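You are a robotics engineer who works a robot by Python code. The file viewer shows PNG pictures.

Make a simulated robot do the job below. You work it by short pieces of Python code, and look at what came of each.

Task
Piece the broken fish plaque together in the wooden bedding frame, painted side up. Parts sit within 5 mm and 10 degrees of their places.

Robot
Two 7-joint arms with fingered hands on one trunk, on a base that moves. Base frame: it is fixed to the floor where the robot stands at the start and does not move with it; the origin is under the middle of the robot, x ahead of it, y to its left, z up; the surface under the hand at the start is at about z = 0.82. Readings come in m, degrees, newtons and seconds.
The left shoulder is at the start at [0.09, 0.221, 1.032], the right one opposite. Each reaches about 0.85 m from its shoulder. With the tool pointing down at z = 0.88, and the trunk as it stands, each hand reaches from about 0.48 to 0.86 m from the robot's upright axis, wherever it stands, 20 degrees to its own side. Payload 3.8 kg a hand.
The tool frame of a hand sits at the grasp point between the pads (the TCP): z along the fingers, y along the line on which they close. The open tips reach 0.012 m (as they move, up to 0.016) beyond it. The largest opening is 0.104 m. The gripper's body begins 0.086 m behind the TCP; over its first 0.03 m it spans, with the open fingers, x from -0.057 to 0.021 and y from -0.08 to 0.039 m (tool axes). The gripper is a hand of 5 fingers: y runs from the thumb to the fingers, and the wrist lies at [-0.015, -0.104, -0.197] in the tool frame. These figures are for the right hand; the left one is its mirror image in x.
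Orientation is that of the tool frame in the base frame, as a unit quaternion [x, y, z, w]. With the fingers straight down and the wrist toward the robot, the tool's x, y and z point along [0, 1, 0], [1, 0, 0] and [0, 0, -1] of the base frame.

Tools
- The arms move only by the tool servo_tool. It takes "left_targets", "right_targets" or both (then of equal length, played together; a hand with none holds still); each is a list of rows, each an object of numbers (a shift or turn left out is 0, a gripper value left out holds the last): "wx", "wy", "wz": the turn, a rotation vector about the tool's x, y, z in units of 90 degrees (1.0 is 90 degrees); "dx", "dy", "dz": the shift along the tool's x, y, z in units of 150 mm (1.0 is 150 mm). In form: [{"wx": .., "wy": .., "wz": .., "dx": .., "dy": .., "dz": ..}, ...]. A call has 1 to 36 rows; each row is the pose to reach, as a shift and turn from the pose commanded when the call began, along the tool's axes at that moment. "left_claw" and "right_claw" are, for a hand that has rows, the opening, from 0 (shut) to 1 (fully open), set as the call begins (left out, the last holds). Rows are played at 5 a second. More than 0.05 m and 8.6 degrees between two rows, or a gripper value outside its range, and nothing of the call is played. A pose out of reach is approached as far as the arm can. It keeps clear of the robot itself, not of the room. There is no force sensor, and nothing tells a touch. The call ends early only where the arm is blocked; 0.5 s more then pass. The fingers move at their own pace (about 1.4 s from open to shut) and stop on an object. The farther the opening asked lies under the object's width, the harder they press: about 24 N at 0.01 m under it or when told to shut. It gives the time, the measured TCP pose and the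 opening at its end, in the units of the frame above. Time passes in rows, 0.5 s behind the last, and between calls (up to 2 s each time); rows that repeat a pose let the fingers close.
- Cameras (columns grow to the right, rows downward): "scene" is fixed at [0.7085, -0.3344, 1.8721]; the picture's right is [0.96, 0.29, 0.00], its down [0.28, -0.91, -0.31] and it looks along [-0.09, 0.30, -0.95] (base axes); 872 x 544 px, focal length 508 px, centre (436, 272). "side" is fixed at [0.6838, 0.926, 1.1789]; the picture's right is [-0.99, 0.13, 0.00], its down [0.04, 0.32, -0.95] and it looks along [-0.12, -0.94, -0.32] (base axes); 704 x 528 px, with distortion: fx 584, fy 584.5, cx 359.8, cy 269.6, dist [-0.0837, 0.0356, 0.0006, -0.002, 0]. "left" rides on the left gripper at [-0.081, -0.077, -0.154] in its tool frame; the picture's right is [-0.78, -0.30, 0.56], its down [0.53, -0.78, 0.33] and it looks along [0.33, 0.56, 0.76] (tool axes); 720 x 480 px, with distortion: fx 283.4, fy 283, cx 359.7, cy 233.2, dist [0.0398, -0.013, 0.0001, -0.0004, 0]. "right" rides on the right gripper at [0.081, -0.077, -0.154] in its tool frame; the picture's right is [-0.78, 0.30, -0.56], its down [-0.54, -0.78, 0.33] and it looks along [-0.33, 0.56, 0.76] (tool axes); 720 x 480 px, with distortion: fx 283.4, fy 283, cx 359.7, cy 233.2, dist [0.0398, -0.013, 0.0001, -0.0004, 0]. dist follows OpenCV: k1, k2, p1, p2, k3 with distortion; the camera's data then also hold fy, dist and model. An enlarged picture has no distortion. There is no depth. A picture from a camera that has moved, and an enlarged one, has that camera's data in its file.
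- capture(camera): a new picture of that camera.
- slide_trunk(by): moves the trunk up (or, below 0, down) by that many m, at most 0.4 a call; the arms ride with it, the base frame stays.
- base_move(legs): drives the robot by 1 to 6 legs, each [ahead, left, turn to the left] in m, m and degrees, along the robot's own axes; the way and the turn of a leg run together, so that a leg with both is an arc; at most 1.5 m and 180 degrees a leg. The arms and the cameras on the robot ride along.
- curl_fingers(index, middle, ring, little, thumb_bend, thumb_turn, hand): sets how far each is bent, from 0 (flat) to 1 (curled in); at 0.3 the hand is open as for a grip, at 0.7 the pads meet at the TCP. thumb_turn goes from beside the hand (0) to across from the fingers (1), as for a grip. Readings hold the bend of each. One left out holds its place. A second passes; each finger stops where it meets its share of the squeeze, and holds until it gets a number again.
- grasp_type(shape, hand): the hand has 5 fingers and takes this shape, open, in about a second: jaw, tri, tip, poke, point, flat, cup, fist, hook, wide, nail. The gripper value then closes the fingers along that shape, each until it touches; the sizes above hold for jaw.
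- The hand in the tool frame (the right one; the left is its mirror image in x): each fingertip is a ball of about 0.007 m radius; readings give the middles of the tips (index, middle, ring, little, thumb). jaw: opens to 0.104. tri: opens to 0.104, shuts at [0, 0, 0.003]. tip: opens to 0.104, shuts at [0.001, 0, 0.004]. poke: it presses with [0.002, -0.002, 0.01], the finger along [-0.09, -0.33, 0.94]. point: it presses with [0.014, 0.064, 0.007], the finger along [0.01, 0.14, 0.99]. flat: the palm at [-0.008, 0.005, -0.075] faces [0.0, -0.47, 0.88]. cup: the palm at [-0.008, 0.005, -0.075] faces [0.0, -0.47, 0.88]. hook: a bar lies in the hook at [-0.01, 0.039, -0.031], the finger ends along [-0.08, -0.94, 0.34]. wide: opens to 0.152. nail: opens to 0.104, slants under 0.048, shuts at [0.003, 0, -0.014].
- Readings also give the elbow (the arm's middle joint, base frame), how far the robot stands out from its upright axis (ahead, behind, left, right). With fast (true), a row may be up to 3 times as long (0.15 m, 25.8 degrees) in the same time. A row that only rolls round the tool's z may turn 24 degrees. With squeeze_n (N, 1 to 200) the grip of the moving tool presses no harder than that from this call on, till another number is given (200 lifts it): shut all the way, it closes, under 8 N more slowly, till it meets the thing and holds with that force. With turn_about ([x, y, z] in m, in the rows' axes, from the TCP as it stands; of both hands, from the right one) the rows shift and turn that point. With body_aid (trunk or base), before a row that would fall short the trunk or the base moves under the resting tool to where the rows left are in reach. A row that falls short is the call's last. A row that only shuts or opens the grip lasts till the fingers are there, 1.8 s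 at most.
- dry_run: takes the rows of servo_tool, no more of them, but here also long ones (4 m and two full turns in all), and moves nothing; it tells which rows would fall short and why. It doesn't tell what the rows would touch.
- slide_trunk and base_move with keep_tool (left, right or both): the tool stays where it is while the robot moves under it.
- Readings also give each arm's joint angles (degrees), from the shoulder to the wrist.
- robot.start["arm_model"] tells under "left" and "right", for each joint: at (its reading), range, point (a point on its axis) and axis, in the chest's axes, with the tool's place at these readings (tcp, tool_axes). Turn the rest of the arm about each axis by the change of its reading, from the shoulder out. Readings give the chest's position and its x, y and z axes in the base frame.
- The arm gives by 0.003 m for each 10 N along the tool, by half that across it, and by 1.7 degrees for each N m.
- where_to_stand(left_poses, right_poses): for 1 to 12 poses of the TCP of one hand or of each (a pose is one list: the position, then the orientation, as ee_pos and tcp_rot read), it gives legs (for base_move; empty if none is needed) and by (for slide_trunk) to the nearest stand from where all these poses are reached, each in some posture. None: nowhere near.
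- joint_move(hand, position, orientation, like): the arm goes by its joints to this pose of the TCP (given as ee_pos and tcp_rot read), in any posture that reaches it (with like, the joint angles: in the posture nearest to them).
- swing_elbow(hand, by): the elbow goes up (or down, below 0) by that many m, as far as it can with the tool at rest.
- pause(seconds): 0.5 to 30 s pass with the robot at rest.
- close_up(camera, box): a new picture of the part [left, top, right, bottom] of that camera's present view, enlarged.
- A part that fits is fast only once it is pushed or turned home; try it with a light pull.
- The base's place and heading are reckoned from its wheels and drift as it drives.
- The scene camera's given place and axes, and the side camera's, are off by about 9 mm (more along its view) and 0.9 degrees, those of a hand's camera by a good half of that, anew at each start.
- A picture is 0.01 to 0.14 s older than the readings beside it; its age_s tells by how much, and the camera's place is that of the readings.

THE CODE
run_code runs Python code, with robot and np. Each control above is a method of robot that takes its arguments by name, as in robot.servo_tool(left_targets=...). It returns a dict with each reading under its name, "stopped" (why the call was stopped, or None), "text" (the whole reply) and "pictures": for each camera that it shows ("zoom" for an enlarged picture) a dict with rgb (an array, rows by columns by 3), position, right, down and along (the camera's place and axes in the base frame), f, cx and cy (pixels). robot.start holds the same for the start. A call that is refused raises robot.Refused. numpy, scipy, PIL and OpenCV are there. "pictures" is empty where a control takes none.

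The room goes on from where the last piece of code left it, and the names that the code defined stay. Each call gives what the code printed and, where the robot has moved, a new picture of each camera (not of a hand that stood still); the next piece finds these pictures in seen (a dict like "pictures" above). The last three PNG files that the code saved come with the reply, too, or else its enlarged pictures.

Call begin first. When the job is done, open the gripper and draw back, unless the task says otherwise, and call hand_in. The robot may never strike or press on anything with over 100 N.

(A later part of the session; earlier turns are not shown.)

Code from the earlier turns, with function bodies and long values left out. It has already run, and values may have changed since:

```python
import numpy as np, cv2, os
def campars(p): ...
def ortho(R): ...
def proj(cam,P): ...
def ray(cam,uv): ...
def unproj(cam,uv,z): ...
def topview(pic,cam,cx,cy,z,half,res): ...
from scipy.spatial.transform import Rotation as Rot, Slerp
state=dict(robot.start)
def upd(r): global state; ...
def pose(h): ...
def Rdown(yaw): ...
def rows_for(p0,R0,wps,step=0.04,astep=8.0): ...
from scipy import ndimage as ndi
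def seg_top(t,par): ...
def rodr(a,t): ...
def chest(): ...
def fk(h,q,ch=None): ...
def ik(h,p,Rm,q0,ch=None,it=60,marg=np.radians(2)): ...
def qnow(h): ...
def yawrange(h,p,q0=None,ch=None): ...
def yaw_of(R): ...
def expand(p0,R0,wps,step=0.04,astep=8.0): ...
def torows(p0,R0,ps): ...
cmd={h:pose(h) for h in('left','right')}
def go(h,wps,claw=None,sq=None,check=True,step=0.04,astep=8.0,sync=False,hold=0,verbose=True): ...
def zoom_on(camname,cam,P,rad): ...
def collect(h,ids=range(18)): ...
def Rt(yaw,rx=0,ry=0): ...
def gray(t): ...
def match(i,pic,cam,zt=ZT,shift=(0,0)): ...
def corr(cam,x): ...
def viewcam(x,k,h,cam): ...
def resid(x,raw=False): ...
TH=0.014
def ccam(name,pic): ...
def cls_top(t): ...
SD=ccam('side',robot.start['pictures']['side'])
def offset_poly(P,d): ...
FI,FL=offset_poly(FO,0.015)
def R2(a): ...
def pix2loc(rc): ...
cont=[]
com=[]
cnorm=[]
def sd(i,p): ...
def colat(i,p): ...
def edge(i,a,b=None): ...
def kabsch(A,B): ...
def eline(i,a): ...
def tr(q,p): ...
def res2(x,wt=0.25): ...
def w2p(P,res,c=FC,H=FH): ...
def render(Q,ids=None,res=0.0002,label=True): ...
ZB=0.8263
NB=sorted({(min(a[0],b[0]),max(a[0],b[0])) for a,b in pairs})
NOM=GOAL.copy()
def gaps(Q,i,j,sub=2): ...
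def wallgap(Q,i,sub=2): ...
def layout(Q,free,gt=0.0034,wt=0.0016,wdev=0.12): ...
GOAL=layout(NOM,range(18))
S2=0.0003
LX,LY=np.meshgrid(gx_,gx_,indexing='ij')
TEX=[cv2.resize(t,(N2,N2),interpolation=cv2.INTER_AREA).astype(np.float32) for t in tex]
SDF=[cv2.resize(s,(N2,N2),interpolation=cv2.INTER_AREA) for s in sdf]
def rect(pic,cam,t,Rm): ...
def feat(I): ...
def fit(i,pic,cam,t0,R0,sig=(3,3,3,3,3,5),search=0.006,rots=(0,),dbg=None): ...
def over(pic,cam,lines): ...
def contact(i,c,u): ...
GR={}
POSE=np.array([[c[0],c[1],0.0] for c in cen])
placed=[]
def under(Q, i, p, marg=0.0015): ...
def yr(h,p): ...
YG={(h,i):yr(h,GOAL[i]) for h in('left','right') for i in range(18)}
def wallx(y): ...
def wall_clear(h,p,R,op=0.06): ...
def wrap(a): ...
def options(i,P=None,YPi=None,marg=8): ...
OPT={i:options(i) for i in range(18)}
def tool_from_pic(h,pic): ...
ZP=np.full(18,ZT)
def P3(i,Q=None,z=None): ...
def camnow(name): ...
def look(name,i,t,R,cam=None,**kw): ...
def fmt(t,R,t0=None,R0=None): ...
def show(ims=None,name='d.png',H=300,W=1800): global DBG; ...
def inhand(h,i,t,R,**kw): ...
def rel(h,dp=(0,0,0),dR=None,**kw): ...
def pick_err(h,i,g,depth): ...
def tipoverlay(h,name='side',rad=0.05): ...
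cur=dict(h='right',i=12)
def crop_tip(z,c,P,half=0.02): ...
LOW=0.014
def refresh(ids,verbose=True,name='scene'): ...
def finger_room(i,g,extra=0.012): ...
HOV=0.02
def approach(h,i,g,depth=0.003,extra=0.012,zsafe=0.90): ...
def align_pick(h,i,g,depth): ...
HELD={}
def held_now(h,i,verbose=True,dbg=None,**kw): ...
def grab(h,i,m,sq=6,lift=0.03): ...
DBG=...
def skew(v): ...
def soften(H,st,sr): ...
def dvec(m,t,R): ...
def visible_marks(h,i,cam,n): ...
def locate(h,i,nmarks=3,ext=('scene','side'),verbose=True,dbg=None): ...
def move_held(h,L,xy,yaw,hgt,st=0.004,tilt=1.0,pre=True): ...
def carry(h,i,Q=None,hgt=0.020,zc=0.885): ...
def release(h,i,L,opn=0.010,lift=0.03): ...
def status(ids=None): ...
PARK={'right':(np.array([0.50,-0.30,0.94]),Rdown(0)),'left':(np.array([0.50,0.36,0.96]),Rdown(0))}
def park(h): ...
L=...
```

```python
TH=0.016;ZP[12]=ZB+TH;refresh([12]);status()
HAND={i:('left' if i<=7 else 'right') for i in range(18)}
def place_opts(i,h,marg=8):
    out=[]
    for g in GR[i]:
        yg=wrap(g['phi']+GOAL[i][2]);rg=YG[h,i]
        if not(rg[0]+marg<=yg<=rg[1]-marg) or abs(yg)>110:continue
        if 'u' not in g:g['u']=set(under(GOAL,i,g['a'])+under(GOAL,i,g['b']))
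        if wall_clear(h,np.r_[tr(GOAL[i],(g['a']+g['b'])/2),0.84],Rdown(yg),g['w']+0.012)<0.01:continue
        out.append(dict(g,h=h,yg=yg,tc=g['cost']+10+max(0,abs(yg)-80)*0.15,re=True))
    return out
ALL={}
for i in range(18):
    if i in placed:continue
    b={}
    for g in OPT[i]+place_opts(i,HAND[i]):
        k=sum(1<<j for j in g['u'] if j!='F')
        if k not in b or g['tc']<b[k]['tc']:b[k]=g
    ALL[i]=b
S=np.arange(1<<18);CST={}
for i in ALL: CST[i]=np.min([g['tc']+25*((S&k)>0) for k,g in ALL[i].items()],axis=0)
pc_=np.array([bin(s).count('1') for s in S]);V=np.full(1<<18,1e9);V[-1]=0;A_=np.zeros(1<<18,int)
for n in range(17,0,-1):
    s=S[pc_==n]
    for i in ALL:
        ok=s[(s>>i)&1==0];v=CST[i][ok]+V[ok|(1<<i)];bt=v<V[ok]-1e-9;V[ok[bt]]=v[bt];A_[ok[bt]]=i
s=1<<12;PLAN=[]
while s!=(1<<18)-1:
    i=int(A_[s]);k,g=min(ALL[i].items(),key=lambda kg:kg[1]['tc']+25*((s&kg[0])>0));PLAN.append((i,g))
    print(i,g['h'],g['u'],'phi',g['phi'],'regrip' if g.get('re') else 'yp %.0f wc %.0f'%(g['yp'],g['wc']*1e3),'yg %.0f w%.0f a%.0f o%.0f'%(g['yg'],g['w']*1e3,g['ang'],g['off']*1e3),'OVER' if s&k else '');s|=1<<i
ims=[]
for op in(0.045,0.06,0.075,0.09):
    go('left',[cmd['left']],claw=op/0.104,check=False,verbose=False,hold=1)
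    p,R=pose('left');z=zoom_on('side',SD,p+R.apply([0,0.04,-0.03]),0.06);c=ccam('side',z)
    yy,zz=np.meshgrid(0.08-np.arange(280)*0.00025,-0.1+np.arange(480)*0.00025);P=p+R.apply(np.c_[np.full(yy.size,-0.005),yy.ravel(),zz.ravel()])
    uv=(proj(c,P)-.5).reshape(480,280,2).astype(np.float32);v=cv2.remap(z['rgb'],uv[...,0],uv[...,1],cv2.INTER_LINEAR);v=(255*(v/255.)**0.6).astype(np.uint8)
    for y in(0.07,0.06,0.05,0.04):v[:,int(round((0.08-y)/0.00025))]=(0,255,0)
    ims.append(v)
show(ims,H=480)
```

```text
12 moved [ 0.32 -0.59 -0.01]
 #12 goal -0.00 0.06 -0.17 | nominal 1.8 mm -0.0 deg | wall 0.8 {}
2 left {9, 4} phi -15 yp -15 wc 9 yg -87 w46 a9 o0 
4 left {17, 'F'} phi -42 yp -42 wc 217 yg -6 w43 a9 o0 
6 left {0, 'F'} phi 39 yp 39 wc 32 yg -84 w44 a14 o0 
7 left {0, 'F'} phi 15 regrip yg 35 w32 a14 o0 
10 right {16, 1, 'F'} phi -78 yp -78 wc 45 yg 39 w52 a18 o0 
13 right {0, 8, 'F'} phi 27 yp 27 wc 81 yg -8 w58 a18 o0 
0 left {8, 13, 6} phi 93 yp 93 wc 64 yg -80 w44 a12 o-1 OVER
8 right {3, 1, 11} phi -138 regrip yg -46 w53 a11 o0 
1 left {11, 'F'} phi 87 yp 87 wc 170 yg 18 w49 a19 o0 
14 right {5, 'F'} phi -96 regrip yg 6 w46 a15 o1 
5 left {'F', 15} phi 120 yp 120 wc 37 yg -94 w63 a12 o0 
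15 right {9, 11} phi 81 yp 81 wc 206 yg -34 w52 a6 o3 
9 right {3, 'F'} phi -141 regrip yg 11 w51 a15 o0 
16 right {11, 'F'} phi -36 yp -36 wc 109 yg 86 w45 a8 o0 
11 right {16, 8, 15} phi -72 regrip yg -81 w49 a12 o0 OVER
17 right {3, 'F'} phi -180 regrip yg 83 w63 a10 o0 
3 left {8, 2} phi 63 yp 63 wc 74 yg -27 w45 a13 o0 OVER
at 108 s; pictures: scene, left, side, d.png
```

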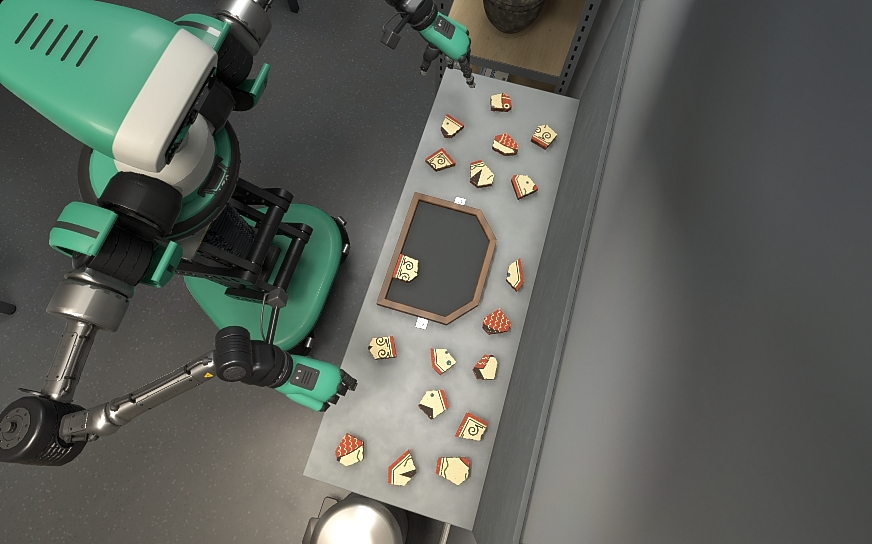

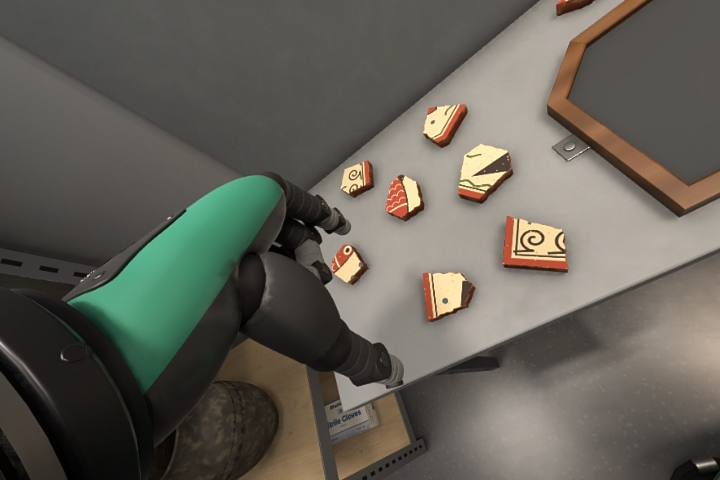

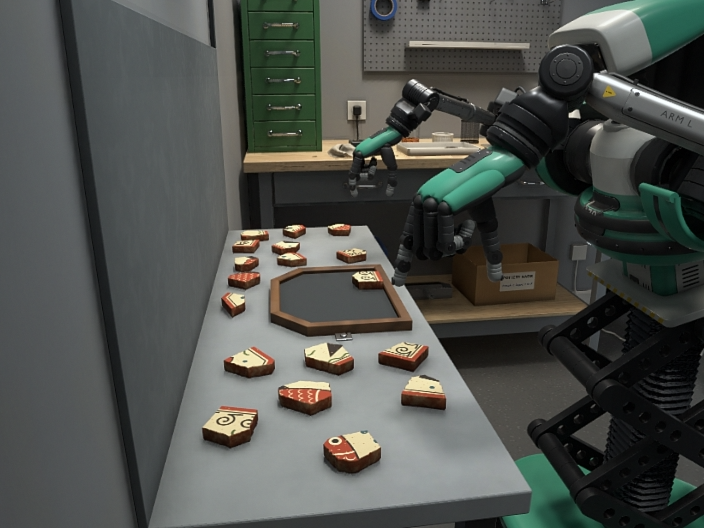

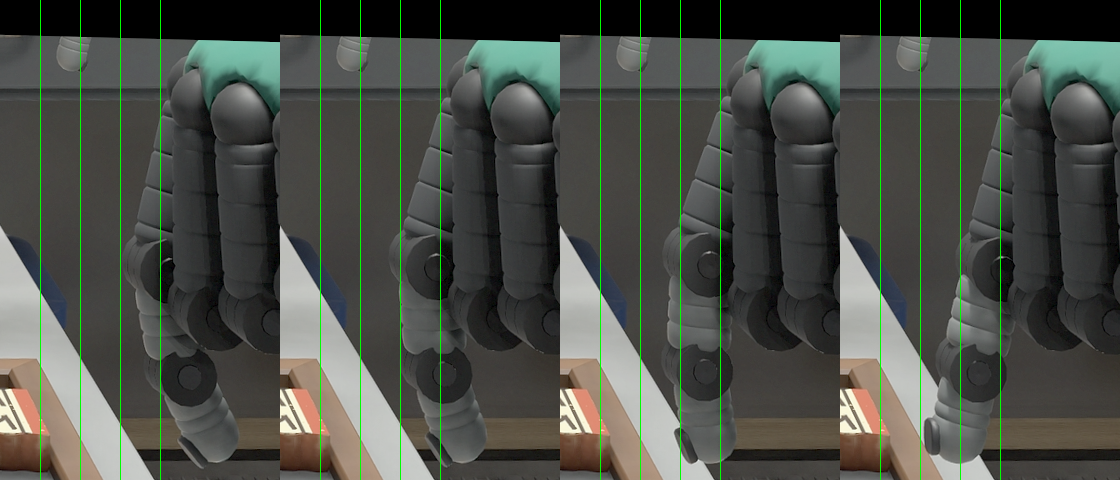

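```python
def hover_min(h,i,g):
    tt,tR=HELD[h];p,R=pose(h);out=0;Q=POSE.copy();Q[i]=GOAL[i];w=state[h+'_gripper_width']
    for k,s in((0,1),(4,-1)):
        y=state[h+'_fingertips'][k][1]
        for dy,low,rad in((0,0.013,0.005),(0.003,LOW,0.004),(0.010,LOW,0.004)):
            q=tR.T@(np.array([0,y+s*dy,low])-tt)     # lowest point in the shard's frame
            P=tr(Q[i],q[:2]);ob=0
            if min(P@n-d for n,d in FL)<rad-0.001:ob=0.008
            for j in placed:
                if j!=i and sd(j,((P-Q[j][:2])@R2(Q[j][2]))[None])[0]<rad:ob=TH
            out=max(out,ob-(TH+q[2]))
    return out
def errs(L,i): return np.hypot(*(L['t'][:2]-GOAL[i][:2]))+0.03*abs(np.radians(L['e'][2]))
def over(h,i):
    carry(h,i,hgt=0.022,zc=0.888);L=locate(h,i,dbg=DBG)
    for k in range(3):
        move_held(h,L,GOAL[i][:2],GOAL[i][2],0.0185,pre=False,tilt=0.8);L=locate(h,i)
        if errs(L,i)<0.00045 and np.abs(L['e'][:2]).max()<0.8:break
    return L
def lower(h,i,g,L):
    hm=hover_min(h,i,g);print(' hover needed %.1f'%(hm*1e3));hm=hm+0.0003 if hm>0 else -0.0002
    t0,R0=HELD[h]
    for hh in([0.0125,0.005] if hm<0.004 else [0.0135])+[hm]:
        if hh<hm:continue
        move_held(h,L,GOAL[i][:2],GOAL[i][2],hh,st=0.002,tilt=0.5);L=locate(h,i)
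        tt,tR=HELD[h];da=np.degrees(Rot.from_matrix(tR@R0.T).magnitude())
        if L['t'][2]-ZB-TH>hh+0.0028 or da>2.5: print(' caught? turned in hand %.1f'%da);return L,False
    if errs(L,i)>0.0005 or L['t'][2]-ZB-TH>hm+0.001:
        move_held(h,L,GOAL[i][:2],GOAL[i][2],hm,st=0.002,tilt=0.5);L=locate(h,i)
    return L,(errs(L,i)<0.0009 and L['t'][2]-ZB-TH<hm+0.002)
def check3d(i,dbg=None):
    t,R=P3(i);A=np.diag([1e5]*3+[50]*3).astype(float);b=np.zeros(6);s=''
    for name in('scene','side'):
        mm=look(name,i,t,R,sig=(3,3,4,5,5,5),dbg=dbg,rots=(-4,0,4))
        if mm is None or mm['cc']<0.95 or mm['vis']<0.4:s+=' no '+name;continue
        W=soften(mm['H'],6e-5 if name=='scene' else 2e-4,0.1 if name=='scene' else 0.2);A+=W;b+=W@dvec(mm,t,R)
    x=np.linalg.solve(A,b);print(' #%d height %.2f mm tilt %.1f %.1f%s'%(i,x[2]*1e3,*np.degrees(x[3:5]),s));return x
def finish(h,i,L,opn=0.008):
    global GOAL
    release(h,i,L,opn=opn)
    if i not in placed:placed.append(i)
    park(h);check3d(i,DBG)
    refresh([i]+[j for j in placed if(min(i,j),max(i,j)) in NB]);status([i])
def replan():
    global GOAL
    Q=GOAL.copy();Q[placed]=POSE[placed];free=[j for j in range(18) if j not in placed]
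    Q=layout(Q,free);GOAL[free]=Q[free];return Q
def clearance(i):
    Q=POSE.copy();Q[i]=GOAL[i]
    print('plan #%d: wall %.1f'%(i,wallgap(Q,i).min()*1e3),{j:round(float(gaps(Q,i,j).min()*1000),1) for j in placed if(min(i,j),max(i,j)) in NB},'off nominal',np.round((GOAL[i]-NOM[i])*[1e3,1e3,1],1))
def pick(i,g,depth=None):
    h=g['h'];depth=(0.0015 if any(j=='F' or j in placed for j in g['u']) else 0.003) if depth is None else depth
    refresh([i]);m=approach(h,i,g,depth=depth);DBG.clear();return grab(h,i,m)
PL=dict(PLAN)
try:
    i=2;g=PL[i];h=g['h'];clearance(i)
    pick(i,g);L=over(h,i)
finally: show()
```

```text
plan #2: wall 0.6 {} off nominal [-1.5  0.9  0.3]
finger room mm 46
 pick: cc 0.984 vis 1.00 to go mm [ -0.4  -1.3 -19.4] deg [ 0.3 -0.4 -0. ] | shard d mm [ 0.23 -0.1   0.98] deg [ 0.11 -0.25  0.01]
 pick: cc 0.944 vis 1.00 to go mm [-0.2  0.5 -0.4] deg [-0.1  0.3 -0.1] | shard d mm [-0.33 -0.48 -1.1 ] deg [-0.16 -0.02 -0.04]
 held: cc 0.873 vis 1.00 change in tool d mm [ 0.82  0.68 -0.05] deg [-0.15  0.17 -0.7 ] | base [756.5 383.4 833.3] rot [-0.  -0.2  0.6] w 0.0381 tips [0.0008, 0.0271, 0.0048] [0.0005, -0.0305, 0.0029]
 held: cc 0.875 vis 1.00 change in tool d mm [0.12 0.11 0.29] deg [ 0.16  0.54 -0.18] | base [756.1 383.6 863. ] rot [ 0.5 -0.3  0.8] w 0.0377 tips [0.0008, 0.0271, 0.0048] [0.0005, -0.0305, 0.0029]
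 at: dx 0.44 dy 1.44 h 22.52 | tilt 0.7 1.5 yaw 1.12 | sd [0.39 0.27 0.48] k [-0.7  0.6 -0.8] hand cc0.943 9:0.4
 at: dx 0.78 dy 0.94 h 18.75 | tilt 0.3 0.1 yaw -1.04 | sd [0.39 0.27 0.47] k [0.7 0.2 0.4] hand cc0.934 9:2.4
 at: dx -0.64 dy -0.25 h 18.51 | tilt 0.3 -0.1 yaw -0.40 | sd [0.39 0.28 0.48] k [-0.1  0.  -1.3] hand cc0.932 9:0.5
 at: dx 0.17 dy -0.67 h 18.75 | tilt -0.2 -0.2 yaw 0.07 | sd [0.39 0.28 0.48] k [-0.1  0.9 -0.7] hand cc0.932 9:0.5
at 122 s; pictures: scene, left, side, d.png
```

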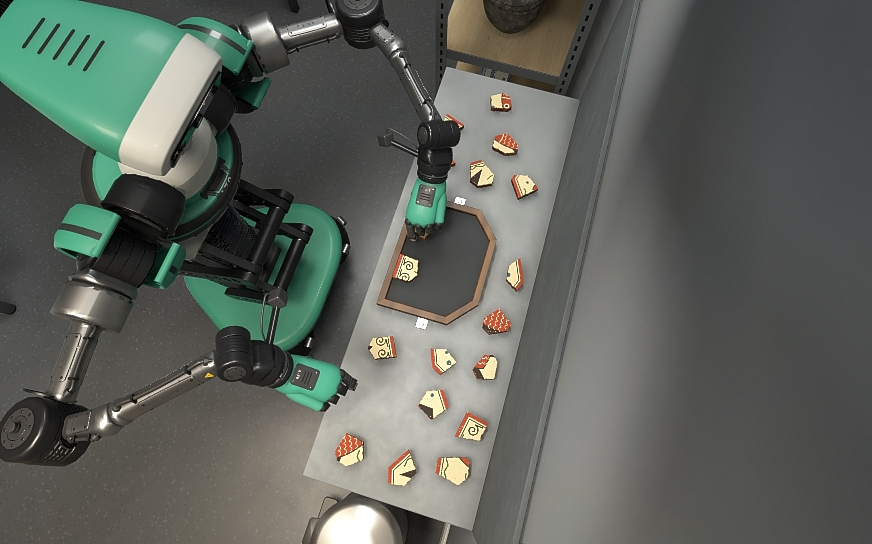

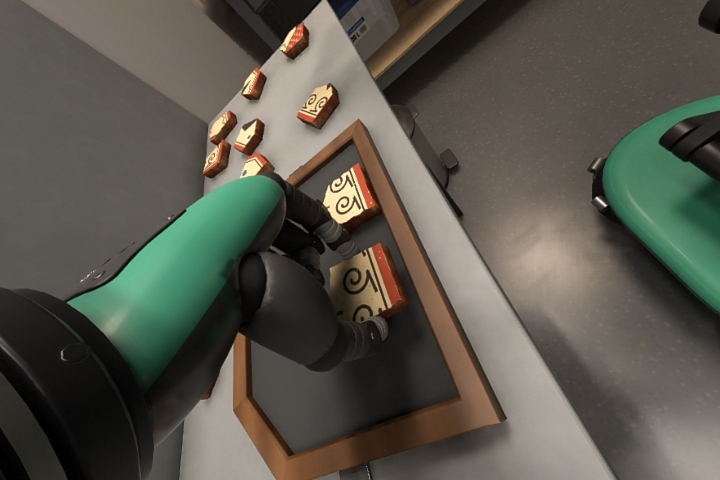

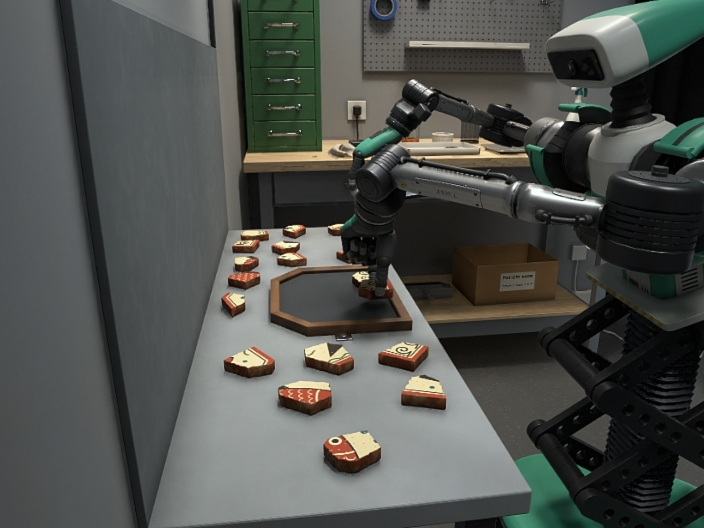

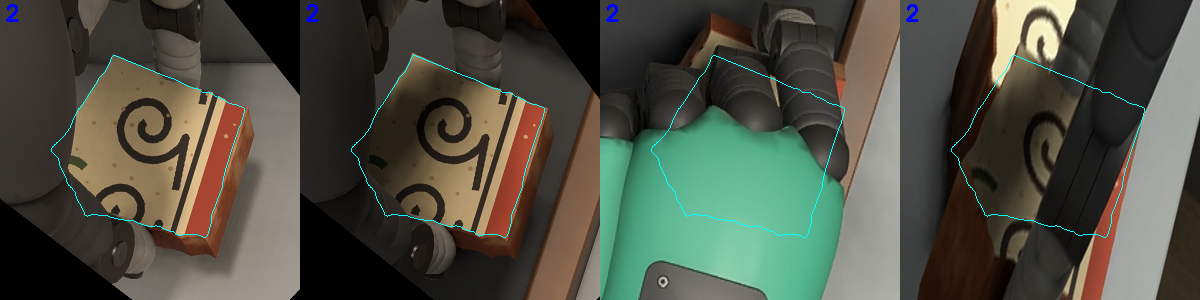

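```python
WARM=[ndi.binary_erosion((T[...,0]>140)&((T[...,0]-T[...,2])/(T[...,0]+T[...,2])>0.13),iterations=1) for T in TEX]
K7=cv2.getStructuringElement(cv2.MORPH_ELLIPSE,(17,17))
def fit(i,pic,cam,t0,R0,sig=(3,3,3,3,3,5),search=0.006,rots=(0,),dbg=None,occl=None):
    t=np.array(t0,float);Rm=np.array(R0,float);T=feat(TEX[i]);M=SDF[i]<-0.0004
    ok=np.ones(pic['rgb'].shape[:2],np.uint8)
    if occl is not None: cv2.fillConvexPoly(ok,cv2.convexHull(np.round(proj(cam,occl)).astype(np.int32)),0)
    def good(t,Rm):
        I,V,P=rect(pic,cam,t,Rm);uv=(proj(cam,P)-.5).astype(np.float32)
        if occl is not None: V=V&(cv2.remap(ok,uv[...,0],uv[...,1],cv2.INTER_NEAREST)>0)
        return I,V,P
    def nrm(I):
        s=I.sum(-1)+15;return np.stack([np.log(I[...,1]+8)*0.5,(I[...,0]-I[...,1])/s*4,(I[...,0]-I[...,2])/s*3],-1).astype(np.float32)
    if search:
        best=(-9,);n=int(search/S2/2)
        def prep(I):
            F=cv2.resize(nrm(I),(150,150),interpolation=cv2.INTER_AREA);return cv2.GaussianBlur(F,(0,0),0.9)-cv2.GaussianBlur(F,(0,0),5)
        Ts=prep(TEX[i]);Ms=cv2.resize((SDF[i]<0).astype(np.float32),(150,150),interpolation=cv2.INTER_NEAREST)
        for a in rots:
            Ra=Rm@Rot.from_euler('z',a,degrees=True).as_matrix();I,V,P=good(t,Ra)
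            Is=cv2.copyMakeBorder(prep(I),n,n,n,n,cv2.BORDER_REPLICATE)
            sc=cv2.matchTemplate(Is,Ts*Ms[...,None],cv2.TM_CCORR);_,mx,_,loc=cv2.minMaxLoc(sc)
            if mx>best[0]:best=(mx,Ra,loc)
        Rm=best[1];t=t-Rm[:,0]*(best[2][1]-n)*2*S2-Rm[:,1]*(best[2][0]-n)*2*S2
    sg=np.r_[np.array(sig[:3])*1e-3,np.radians(sig[3:])];Pr=np.diag(1/sg**2)
    for s,its in((3.5,4),(2,4),(1.2,6)):
        for it in range(its):
            I,V,P=good(t,Rm);Ig=cv2.GaussianBlur(I,(0,0),1)
            grey=((Ig[...,0]-Ig[...,2])/(Ig[...,0]+Ig[...,2]+4)<0.105)
            occ=ndi.binary_opening(grey&WARM[i]&M,iterations=3 if s>3 else 2)
            occ=cv2.dilate(occ.astype(np.uint8),K7)>0
            W=(M&V&~occ).astype(np.float32)
            if W.sum()<0.15*M.sum(): return None
            Wb=cv2.GaussianBlur(W,(0,0),s)+1e-6
            Ib=cv2.GaussianBlur(feat(I)*W[...,None],(0,0),s)/Wb[...,None];Tb=cv2.GaussianBlur(T*W[...,None],(0,0),s)/Wb[...,None]
            # take out soft shadows with a smooth gain field
            lg=np.log(Ib[...,0]+5)-np.log(Tb[...,0]+5);wg=W*(Tb[...,0]>130)+0.03*W
            for _ in range(2):
                G_=cv2.GaussianBlur(lg*wg,(0,0),11)/(cv2.GaussianBlur(wg,(0,0),11)+1e-9);wg=(W*(Tb[...,0]>130)+0.03*W)/(1+((lg-G_)/0.2)**2)
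            Ib=Ib/np.exp(G_)[...,None]
            sel=(W>0)&(Wb>0.6)
            if s>1.5:sel[::2]=False
            Pp=P[sel];v=Pp-cam['C'];nz=Rm[:,2];vn=v@nz;d=Pp-t
            ex=Rm[:,0]-np.outer(v@Rm[:,0]/vn,nz);ey=Rm[:,1]-np.outer(v@Rm[:,1]/vn,nz)
            Fx=np.c_[ex,np.cross(d,ex)];Fy=np.c_[ey,np.cross(d,ey)]
            x,y=LX[sel]/0.03,LY[sel]/0.03
            Hs=np.zeros((6,6));bs=np.zeros(6);rs=[]
            for ch in range(2):
                Tc=Tb[...,ch][sel];Ic=Ib[...,ch][sel]
                B=np.c_[Tc,Tc*x,Tc*y,np.full_like(Tc,100)];w=np.ones(len(Tc))
                for _ in range(3):
                    co=np.linalg.solve((B*w[:,None]).T@B+1e-3*np.eye(4),(B*w[:,None]).T@Ic);r=Ic-B@co
                    sc=max(8,2.5*np.median(np.abs(r)))*(2.5 if s>3 else 1.4);w=1/(1+(r/sc)**2)**1.5
                gain=np.c_[np.ones_like(x),x,y]@co[:3]
                g0,g1=np.gradient(Tb[...,ch]);g0i,g1i=np.gradient(Ib[...,ch])
                gx=-(g0[sel]*gain+g0i[sel])/2/S2;gy=-(g1[sel]*gain+g1i[sel])/2/S2
                J=gx[:,None]*Fx+gy[:,None]*Fy
                J=J-B@np.linalg.solve((B*w[:,None]).T@B+1e-3*np.eye(4),(B*w[:,None]).T@J)
                Hs+=(J*w[:,None]).T@J;bs+=(J*w[:,None]).T@r;rs.append(np.corrcoef(Ic,B@co)[0,1] if co[0]>0.4 else 0)
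            k=1/(8.0**2*60)
            e=np.r_[t-t0,Rot.from_matrix(Rm@np.array(R0).T).as_rotvec()]
            dx=-np.linalg.solve(Hs*k+Pr,bs*k+Pr@e)
            t=t+dx[:3];Rm=Rot.from_rotvec(dx[3:]).as_matrix()@Rm
            if np.abs(dx[:3]).max()<1e-5 and np.abs(dx[3:]).max()<3e-4:break
    if dbg is not None:
        vv=(255*(I/255)**0.75).astype(np.uint8).copy()
        for mm,col in((W>0,(255,0,255)),(SDF[i]<0,(0,255,255))):
            cs,_=cv2.findContours(mm.astype(np.uint8),cv2.RETR_LIST,cv2.CHAIN_APPROX_NONE);cv2.drawContours(vv,cs,-1,col,1)
        cv2.putText(vv,'%d cc%.3f'%(i,rs[1]),(5,20),0,0.6,(0,255,0),2);dbg.append(vv)
    return dict(t=t,R=Rm,H=Hs*k,cc=rs[1],vis=W.sum()/M.sum())
def prism(i,t,R):
    c=cont[i][::6]+cnorm[i][::6]*0.0015;return np.vstack([t+np.c_[c,np.full(len(c),z)]@R.T for z in(0.001,-TH)])
def visible_marks(h,i,cam,n):
    p,R=pose(h);L=[]
    for j in range(18):
        if j==i:continue
        t,Rj=P3(j);P=t+np.c_[cont[j][::20]*0.7,np.zeros(len(cont[j][::20]))]@Rj.T;q=(P-cam['C'])@cam['R'].T
        if q[:,2].min()<0.06 or (np.hypot(q[:,0],q[:,1])/q[:,2]).max()>1.7:continue
        uv=proj(cam,P);u=uv[:,0] if h=='right' else 720-uv[:,0];v=uv[:,1]
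        vis=(u>5)&(u<715)&(v>5)&(v<475)&~((u>372)&(v>185+np.maximum(0,u-470)*0.7)&(v<385+np.maximum(0,u-480)))
        if vis.mean()>0.45 and np.linalg.norm(t-cam['C'])<0.45:L.append((np.linalg.norm(t-p)/vis.mean(),j))
    return [j for _,j in sorted(L)[:n]]
def locate(h,i,nmarks=3,ext=('scene','side'),verbose=True,dbg=None):
    cam=camnow(h);m=held_now(h,i,verbose=False,dbg=dbg,cam=cam,sig=(3,3,3,4,4,4),search=0.004)
    t,R=m['t'],m['R'];pt=m['tool'][0]
    A=np.zeros((12,12));b=np.zeros(12)
    def add(J,y,W):
        nonlocal A,b;A+=J.T@W@J;b+=J.T@W@y
    def K(P):
        M=np.eye(6);M[:3,3:]=-skew(P-pt);return M
    add(np.hstack([np.zeros((6,6)),np.eye(6)]),np.zeros(6),np.diag(1/np.array([.0008]*3+[.002]*3)**2))
    add(np.hstack([np.eye(6),-K(t)]),np.zeros(6),soften(m['H'],4e-5,0.04))
    s='hand cc%.3f'%m['cc'];used=[];pr=prism(i,t,R)
    for j in visible_marks(h,i,cam,nmarks+3):
        if len(used)>=nmarks:break
        tj,Rj=P3(j);mj=look(h,j,tj,Rj,cam=cam,sig=(2,2,2,1,1,2),search=0.003,occl=pr,dbg=dbg)
        if mj is None or mj['cc']<0.96 or mj['vis']<0.3:continue
        y=-dvec(mj,tj,Rj)
        if np.abs(y[:3]).max()>0.0035: s+=' !%d off %s'%(j,np.round(y[:3]*1e3,1));continue
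        used.append((j,np.hstack([np.zeros((6,6)),K(tj)]),y,soften(mj['H'],8e-5,0.12)));add(*used[-1][1:])
    for name in ext:
        ms=look(name,i,t,R,sig=(2,2,2,1.5,1.5,2),search=0.003)
        if ms is None or ms['cc']<0.96 or ms['vis']<0.3:continue
        used.append((name,np.hstack([np.eye(6),np.zeros((6,6))]),dvec(ms,t,R),soften(ms['H'],8e-5 if name=='scene' else 2.5e-4,0.15 if name=='scene' else 0.4)));add(*used[-1][1:])
    x=np.linalg.solve(A,b);C=np.linalg.inv(A)
    tw=t+x[:3];Rw=Rot.from_rotvec(x[3:6]).as_matrix()@R
    for n,J,y,W in used:
        r=J@x-y;s+=' %s:%.1f'%(n,np.sqrt(r@W@r))
    G=GOAL[i];e=Rot.from_matrix(Rw@Rot.from_euler('z',G[2],degrees=True).as_matrix().T).as_rotvec(degrees=True)
    if verbose: print(' at: dx %.2f dy %.2f h %.2f | tilt %.1f %.1f yaw %.2f | sd'%((tw[0]-G[0])*1e3,(tw[1]-G[1])*1e3,(tw[2]-ZB-TH)*1e3,*e),np.round(np.sqrt(np.diag(C))[:3]*1e3,2),'k',np.round(x[6:9]*1e3,1),s)
    return dict(t=tw,R=Rw,tool=pt+x[6:9],sd=np.sqrt(np.diag(C)),m=m,e=e)
try:
    L=locate(h,i,dbg=DBG)
    assert L['m']['cc']>0.96
    L,ok=lower(h,i,g,L);print(ok)
    if ok: finish(h,i,L)
finally: show()
```

```text
code36:2: RuntimeWarning: invalid value encountered in divide
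  WARM=[ndi.binary_erosion((T[...,0]>140)&((T[...,0]-T[...,2])/(T[...,0]+T[...,2])>0.13),iterations=1) for T in TEX]
 at: dx 0.28 dy -0.81 h 18.38 | tilt -0.9 -0.8 yaw -0.15 | sd [0.3  0.21 0.37] k [-0.2  1.  -0.7] hand cc0.936 9:0.4 10:0.5
Traceback (most recent call last):
  File "code36", line 114, in <module>
    assert L['m']['cc']>0.96
           ^^^^^^^^^^^^^^^^^
AssertionError
at 122 s; pictures: d.png
```

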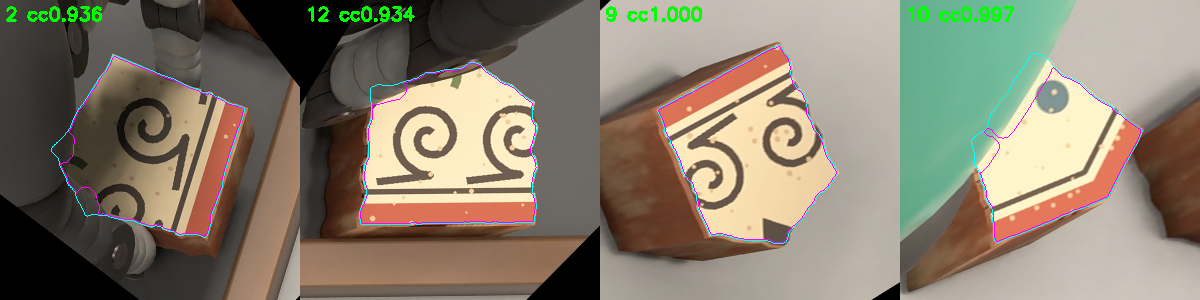

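```python
def hand_balls(h):
    s=1 if h=='right' else -1;ft=state[h+'_fingertips'];yi,yt=ft[0][1],ft[4][1];B=[]
    def cap(a,b,r0,r1,n=8):
        for u in np.linspace(0,1,n):B.append((np.array(a)*(1-u)+np.array(b)*u,r0*(1-u)+r1*u))
    dip=(0,0.038+(yi-0.030)*0.42,-0.010);pip=(0,0.041+(yi-0.030)*0.2,-0.036)
    cap((0,yi,0.006),dip,0.0078,0.0088);cap(dip,pip,0.009,0.0095);cap(pip,(s*0.005,0.028,-0.075),0.0095,0.0105)
    ip=(0,-0.039+(yt+0.030)*0.5,-0.012);mcp=(0,-0.040+(yt+0.030)*0.15,-0.047)
    cap((0,yt,0.006),ip,0.0085,0.0098);cap(ip,mcp,0.0098,0.011);cap(mcp,(0,-0.034,-0.080),0.012,0.020)
    return B
HPOLY=np.array([(428,205),(440,186),(458,181),(490,194),(535,220),(620,288),(665,328),(720,315),(720,480),(560,480),(490,395),(470,345),(440,300),(384,292),(380,275),(392,240),(400,225)],float)
def hand_mask(h,pic,grow=0.0008):
    cam=ccam(h,pic);p,R=tool_from_pic(h,pic);ok=np.ones(pic['rgb'].shape[:2],np.uint8)
    for c,r in hand_balls(h):
        P=p+R.apply(c);v=P-cam['C'];v/=np.linalg.norm(v);e1=np.cross(v,[0,0,1]);e1/=np.linalg.norm(e1);e2=np.cross(v,e1);a=np.linspace(0,2*np.pi,20)[:,None]
        cv2.fillConvexPoly(ok,np.round(proj(cam,P+(r+grow)*(np.cos(a)*e1+np.sin(a)*e2))).astype(np.int32),0)
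    poly=HPOLY.copy()
    if h=='left':poly=np.c_[712-poly[:,0],poly[:,1]-7]
    full=dict(cam,f=283.4,fy=283.0,cx=359.7,cy=233.2,dist=np.array([0.0398,-0.013,0.0001,-0.0004,0.]))
    cv2.fillPoly(ok,[np.round(proj(cam,cam['C']+ray(full,poly))).astype(np.int32)],0)
    return ok
ims=[]
for hh in('left','right'):
    z=robot.close_up(camera=hh,box=[190,170,520,410])['pictures']['zoom'];ok_=hand_mask(hh,z)
    v=(255*(z['rgb']/255)**0.55).astype(np.uint8);cs,_=cv2.findContours(1-ok_,cv2.RETR_LIST,cv2.CHAIN_APPROX_NONE);cv2.drawContours(v,cs,-1,(0,255,0),1);ims.append(v)
show(ims,H=482)
```

```text
at 122 s; pictures: d.png
```

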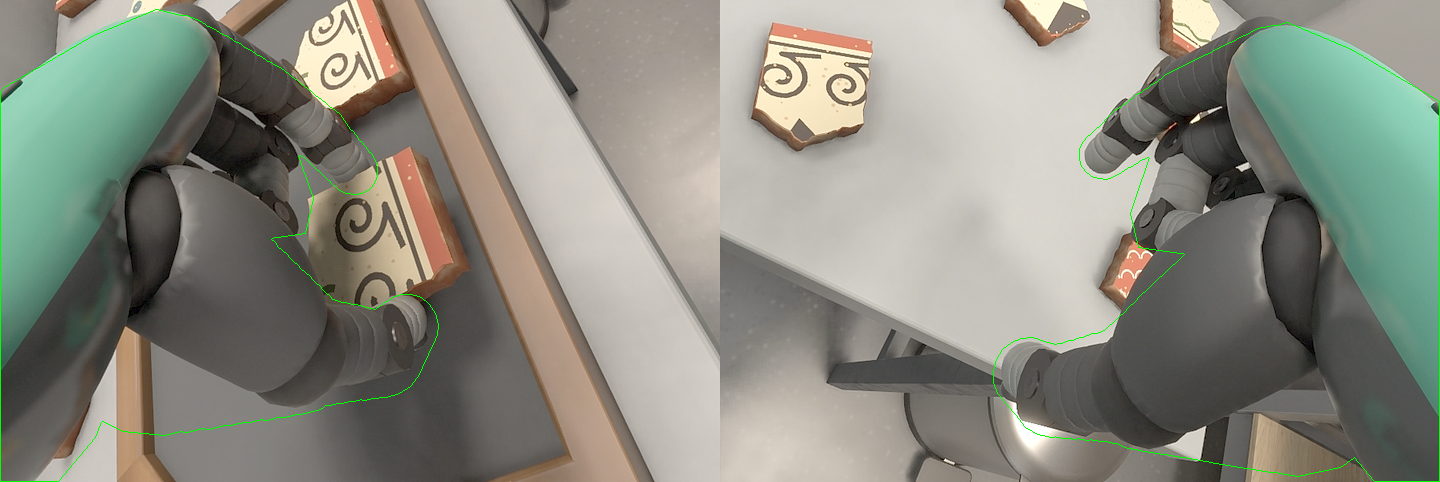

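```python
HPOLY=np.array([(424,196),(438,181),(458,178),(490,191),(535,217),(620,285),(665,325),(720,312),(720,480),(560,480),(490,395),(470,350),(400,395),(372,372),(363,340),(368,318),(382,295),(378,275),(389,240),(398,222)],float)
def hand_balls(h):
    s=1 if h=='right' else -1;ft=state[h+'_fingertips'];yi,yt=ft[0][1],ft[4][1];B=[]
    def cap(a,b,r0,r1,n=8):
        for u in np.linspace(0,1,n):B.append((np.array(a)*(1-u)+np.array(b)*u,r0*(1-u)+r1*u))
    dip=(0,0.038+(yi-0.030)*0.42,-0.010);pip=(s*0.002,0.042+(yi-0.030)*0.2,-0.036)
    cap((0,yi+0.001,0.005),dip,0.0075,0.0092);cap(dip,pip,0.0095,0.0115);cap(pip,(s*0.008,0.028,-0.075),0.0115,0.012)
    ip=(0,-0.038+(yt+0.030)*0.5,-0.012);mcp=(0,-0.038+(yt+0.030)*0.25,-0.047)
    cap((0,yt,0.006),ip,0.0085,0.0102);cap(ip,mcp,0.0102,0.0125)
    return B
import inspect
_fit_prev=fit
def look(name,i,t,R,cam=None,occl=None,**kw):
    cam=cam or camnow(name)
    z=zoom_on(name,cam,t+R[:,:2]@com[i],0.042)
    if z is None:return None
    c=ccam(name,z);ok=hand_mask(name,z) if name in('left','right') else np.ones(z['rgb'].shape[:2],np.uint8)
    if occl is not None: cv2.fillConvexPoly(ok,cv2.convexHull(np.round(proj(c,occl)).astype(np.int32)),0)
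    m=fit(i,dict(z,ok=ok),c,t,R,**kw)
    if m is not None:m['pic']=z
    return m
def rect(pic,cam,t,Rm):
    P=t+LX[...,None]*Rm[:,0]+LY[...,None]*Rm[:,1]
    uv=(proj(cam,P)-0.5).astype(np.float32);H,W=pic['rgb'].shape[:2]
    I=cv2.remap(pic['rgb'],uv[...,0],uv[...,1],cv2.INTER_LINEAR).astype(np.float32)
    V=(uv[...,0]>1)&(uv[...,0]<W-2)&(uv[...,1]>1)&(uv[...,1]<H-2)
    if 'ok' in pic:V&=cv2.remap(pic['ok'],uv[...,0],uv[...,1],cv2.INTER_NEAREST)>0
    return I,V,P
try:
    L=locate(h,i,dbg=DBG)
    assert L['m']['cc']>0.96
    L,ok=lower(h,i,g,L);print(ok)
    if ok: finish(h,i,L)
finally: show()
```

```text
at: dx 0.41 dy -0.74 h 18.40 | tilt -1.1 -1.1 yaw -0.25 | sd [0.16 0.15 0.25] k [-0.1  1.1 -0.7] hand cc0.942 12:0.4 9:0.6 10:0.5
Traceback (most recent call last):
  File "code38", line 32, in <module>
    assert L['m']['cc']>0.96
           ^^^^^^^^^^^^^^^^^
AssertionError
at 122 s; pictures: d.png
```

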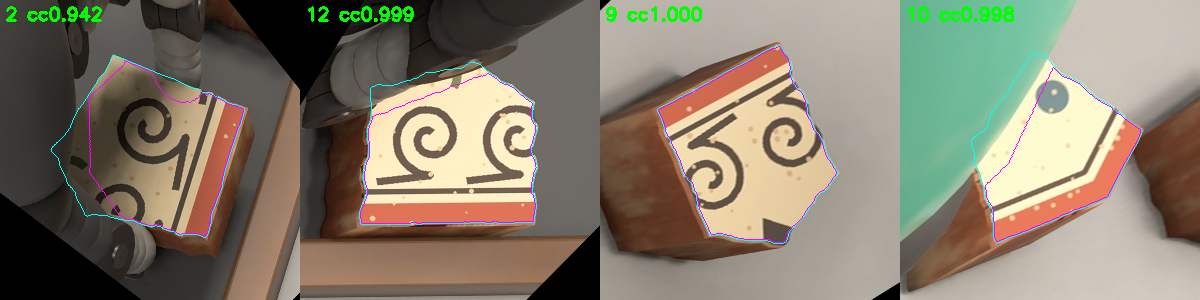

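```python
m=L['m'];z=m['pic'];I,V,P=rect(z,ccam(h,z),m['t'],m['R'])
a=(255*(I/I.max())**0.7).astype(np.uint8);b=TEX[i].astype(np.uint8)
chk=((np.arange(300)[:,None]//25+np.arange(300)[None]//25)%2)[...,None]
ratio=np.clip(128+90*(np.log(I[...,1]+5)-np.log(TEX[i][...,1]+5)+0.7),0,255).astype(np.uint8)
show([a,b,np.dstack([ratio]*3),z['rgb']],H=560,W=1700)
```

```text
at 122 s; pictures: d.png
```

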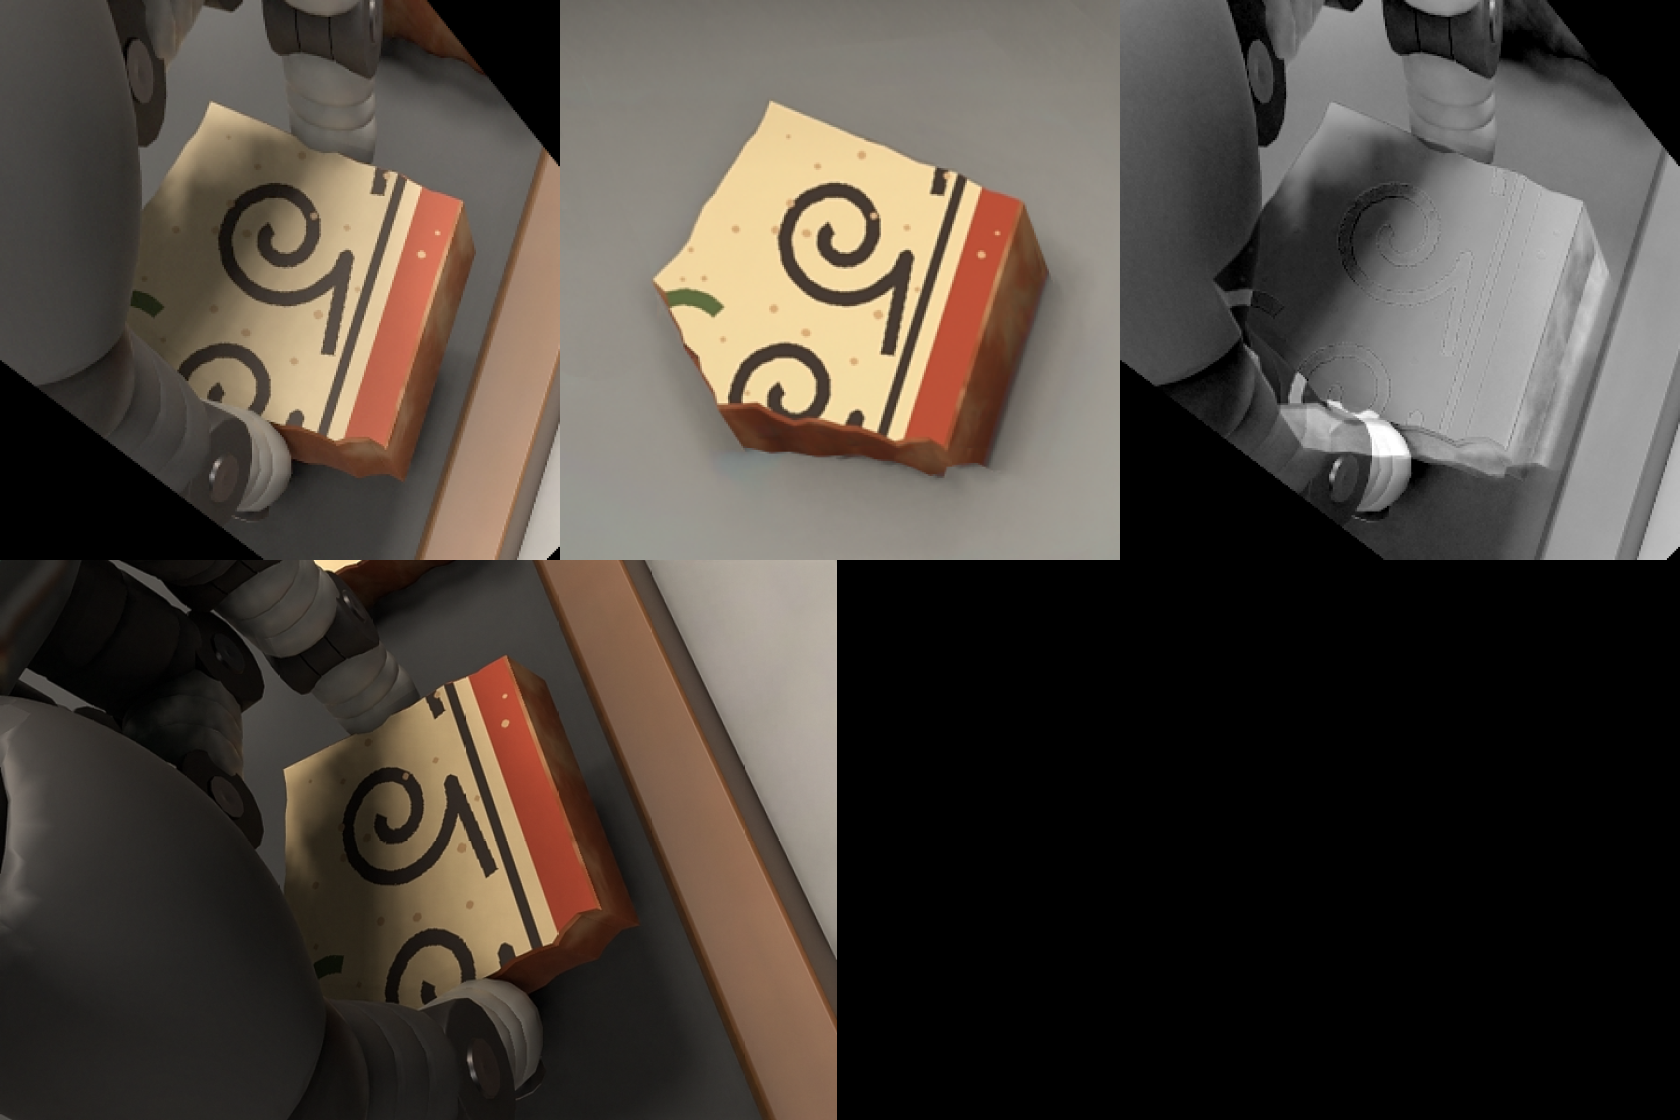

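```python
def fit(i,pic,cam,t0,R0,sig=(3,3,3,3,3,5),search=0.006,rots=(0,),dbg=None):
    t=np.array(t0,float);Rm=np.array(R0,float);T=feat(TEX[i]);M=SDF[i]<-0.0004
    def nrm(I):
        s=I.sum(-1)+15;return np.stack([np.log(I[...,1]+8)*0.5,(I[...,0]-I[...,1])/s*4,(I[...,0]-I[...,2])/s*3],-1).astype(np.float32)
    if search:
        best=(-9,);n=int(search/S2/2)
        def prep(I):
            F=cv2.resize(nrm(I),(150,150),interpolation=cv2.INTER_AREA);return cv2.GaussianBlur(F,(0,0),0.9)-cv2.GaussianBlur(F,(0,0),5)
        Ts=prep(TEX[i]);Ms=cv2.resize((SDF[i]<0).astype(np.float32),(150,150),interpolation=cv2.INTER_NEAREST)
        for a in rots:
            Ra=Rm@Rot.from_euler('z',a,degrees=True).as_matrix();I,V,P=rect(pic,cam,t,Ra)
            Is=cv2.copyMakeBorder(prep(I)*cv2.resize(V.astype(np.float32),(150,150))[...,None],n,n,n,n,cv2.BORDER_REPLICATE)
            sc=cv2.matchTemplate(Is,Ts*Ms[...,None],cv2.TM_CCORR);_,mx,_,loc=cv2.minMaxLoc(sc)
            if mx>best[0]:best=(mx,Ra,loc)
        Rm=best[1];t=t-Rm[:,0]*(best[2][1]-n)*2*S2-Rm[:,1]*(best[2][0]-n)*2*S2
    sg=np.r_[np.array(sig[:3])*1e-3,np.radians(sig[3:])];Pr=np.diag(1/sg**2)
    for s,its,sgn in((3.5,4,11),(2,4,6),(1.1,7,3.5)):
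        for it in range(its):
            I,V,P=rect(pic,cam,t,Rm);Ig=cv2.GaussianBlur(I,(0,0),1)
            grey=((Ig[...,0]-Ig[...,2])/(Ig[...,0]+Ig[...,2]+4)<0.095)
            occ=ndi.binary_opening(grey&WARM[i]&M,iterations=3 if s>3 else 2)
            occ=cv2.dilate(occ.astype(np.uint8),K7)>0
            W=(M&V&~occ).astype(np.float32)
            if W.sum()<0.15*M.sum(): return None
            Wb=cv2.GaussianBlur(W,(0,0),s)+1e-6
            Ib=cv2.GaussianBlur(feat(I)*W[...,None],(0,0),s)/Wb[...,None];Tb=cv2.GaussianBlur(T*W[...,None],(0,0),s)/Wb[...,None]
            lg=np.log(Ib[...,0]+3)-np.log(Tb[...,0]+3);g0,g1=np.gradient(Tb[...,1])
            w0=W*((Tb[...,0]>130)+0.1)/(1+(np.hypot(g0,g1)*s/6)**2);wg=w0
            for _ in range(2):
                G_=cv2.GaussianBlur((lg*wg).astype(np.float32),(0,0),sgn)/(cv2.GaussianBlur(wg.astype(np.float32),(0,0),sgn)+1e-9);wg=w0/(1+((lg-G_)/0.2)**2)
            Ib=Ib/np.exp(G_)[...,None]
            sel=(W>0)&(Wb>0.6)
            if s>1.5:sel[::2]=False
            Pp=P[sel];v=Pp-cam['C'];nz=Rm[:,2];vn=v@nz;d=Pp-t
            ex=Rm[:,0]-np.outer(v@Rm[:,0]/vn,nz);ey=Rm[:,1]-np.outer(v@Rm[:,1]/vn,nz)
            Fx=np.c_[ex,np.cross(d,ex)];Fy=np.c_[ey,np.cross(d,ey)]
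            x,y=LX[sel]/0.03,LY[sel]/0.03
            Hs=np.zeros((6,6));bs=np.zeros(6);rs=[]
            for ch in range(2):
                Tc=Tb[...,ch][sel];Ic=Ib[...,ch][sel]
                B=np.c_[Tc,Tc*x,Tc*y,np.full_like(Tc,100),Tb[...,1-ch][sel]*0];w=np.ones(len(Tc))
                for _ in range(3):
                    co=np.linalg.solve((B*w[:,None]).T@B+1e-3*np.eye(5),(B*w[:,None]).T@Ic);r=Ic-B@co
                    sc=max(8,2.5*np.median(np.abs(r)))*(2.5 if s>3 else 1.8);w=1/(1+(r/sc)**2)**1.5
                gain=np.c_[np.ones_like(x),x,y]@co[:3]
                g0,g1=np.gradient(Tb[...,ch]);g0i,g1i=np.gradient(Ib[...,ch])
                gx=-(g0[sel]*gain+g0i[sel])/2/S2;gy=-(g1[sel]*gain+g1i[sel])/2/S2
                J=gx[:,None]*Fx+gy[:,None]*Fy
                J=J-B@np.linalg.solve((B*w[:,None]).T@B+1e-3*np.eye(5),(B*w[:,None]).T@J)
                Hs+=(J*w[:,None]).T@J;bs+=(J*w[:,None]).T@r;rs.append(np.corrcoef(Ic,B@co)[0,1] if co[0]>0.5 else 0)
            k=1/(8.0**2*60)
            e=np.r_[t-t0,Rot.from_matrix(Rm@np.array(R0).T).as_rotvec()]
            dx=-np.linalg.solve(Hs*k+Pr,bs*k+Pr@e)
            t=t+dx[:3];Rm=Rot.from_rotvec(dx[3:]).as_matrix()@Rm
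            if np.abs(dx[:3]).max()<1e-5 and np.abs(dx[3:]).max()<3e-4:break
    if dbg is not None:
        vv=(255*(I/255)**0.75).astype(np.uint8).copy()
        for mm,col in((W>0,(255,0,255)),(SDF[i]<0,(0,255,255))):
            cs,_=cv2.findContours(mm.astype(np.uint8),cv2.RETR_LIST,cv2.CHAIN_APPROX_NONE);cv2.drawContours(vv,cs,-1,col,1)
        cv2.putText(vv,'%d cc%.3f'%(i,rs[1]),(5,20),0,0.6,(0,255,0),2);dbg.append(vv)
    return dict(t=t,R=Rm,H=Hs*k,cc=rs[1],vis=W.sum()/M.sum())
try:
    L=locate(h,i,dbg=DBG)
    assert L['m']['cc']>0.97
    L,ok=lower(h,i,g,L);print(ok)
    if ok: finish(h,i,L)
finally: show()
```

```text
at: dx 0.46 dy -0.82 h 18.21 | tilt -1.3 -0.7 yaw -0.37 | sd [0.16 0.15 0.24] k [-0.2  1.1 -0.6] hand cc0.994 12:0.5 9:0.6 10:0.4
 hover needed 0.0
 at: dx 0.60 dy 0.33 h 12.85 | tilt -0.3 -0.3 yaw 0.24 | sd [0.16 0.14 0.24] k [-0.6  0.4  0.1] hand cc0.993 12:0.7 9:0.9 10:0.9
 at: dx -0.48 dy 0.01 h 5.23 | tilt -0.5 0.2 yaw -0.29 | sd [0.15 0.15 0.25] k [-0.2 -0.5  0.9] hand cc0.993 12:0.8 9:0.7 10:0.3
 at: dx 0.47 dy -0.08 h -0.41 | tilt -0.1 0.3 yaw 0.12 | sd [0.16 0.15 0.24] k [0.2 0.6 0.1] hand cc0.993 12:0.8 9:1.1 10:0.8
 at: dx 0.05 dy -0.27 h -0.41 | tilt -0.1 0.3 yaw 0.13 | sd [0.16 0.15 0.24] k [-0.2  0.5  0.1] hand cc0.993 12:0.8 9:1.0 10:0.9
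True
 #2 height -0.04 mm tilt -0.0 -0.1
 #2 goal -0.08 -0.06 0.21 | nominal 1.8 mm 0.6 deg | wall 0.5 {}
at 134 s; pictures: scene, left, side, d.png
```

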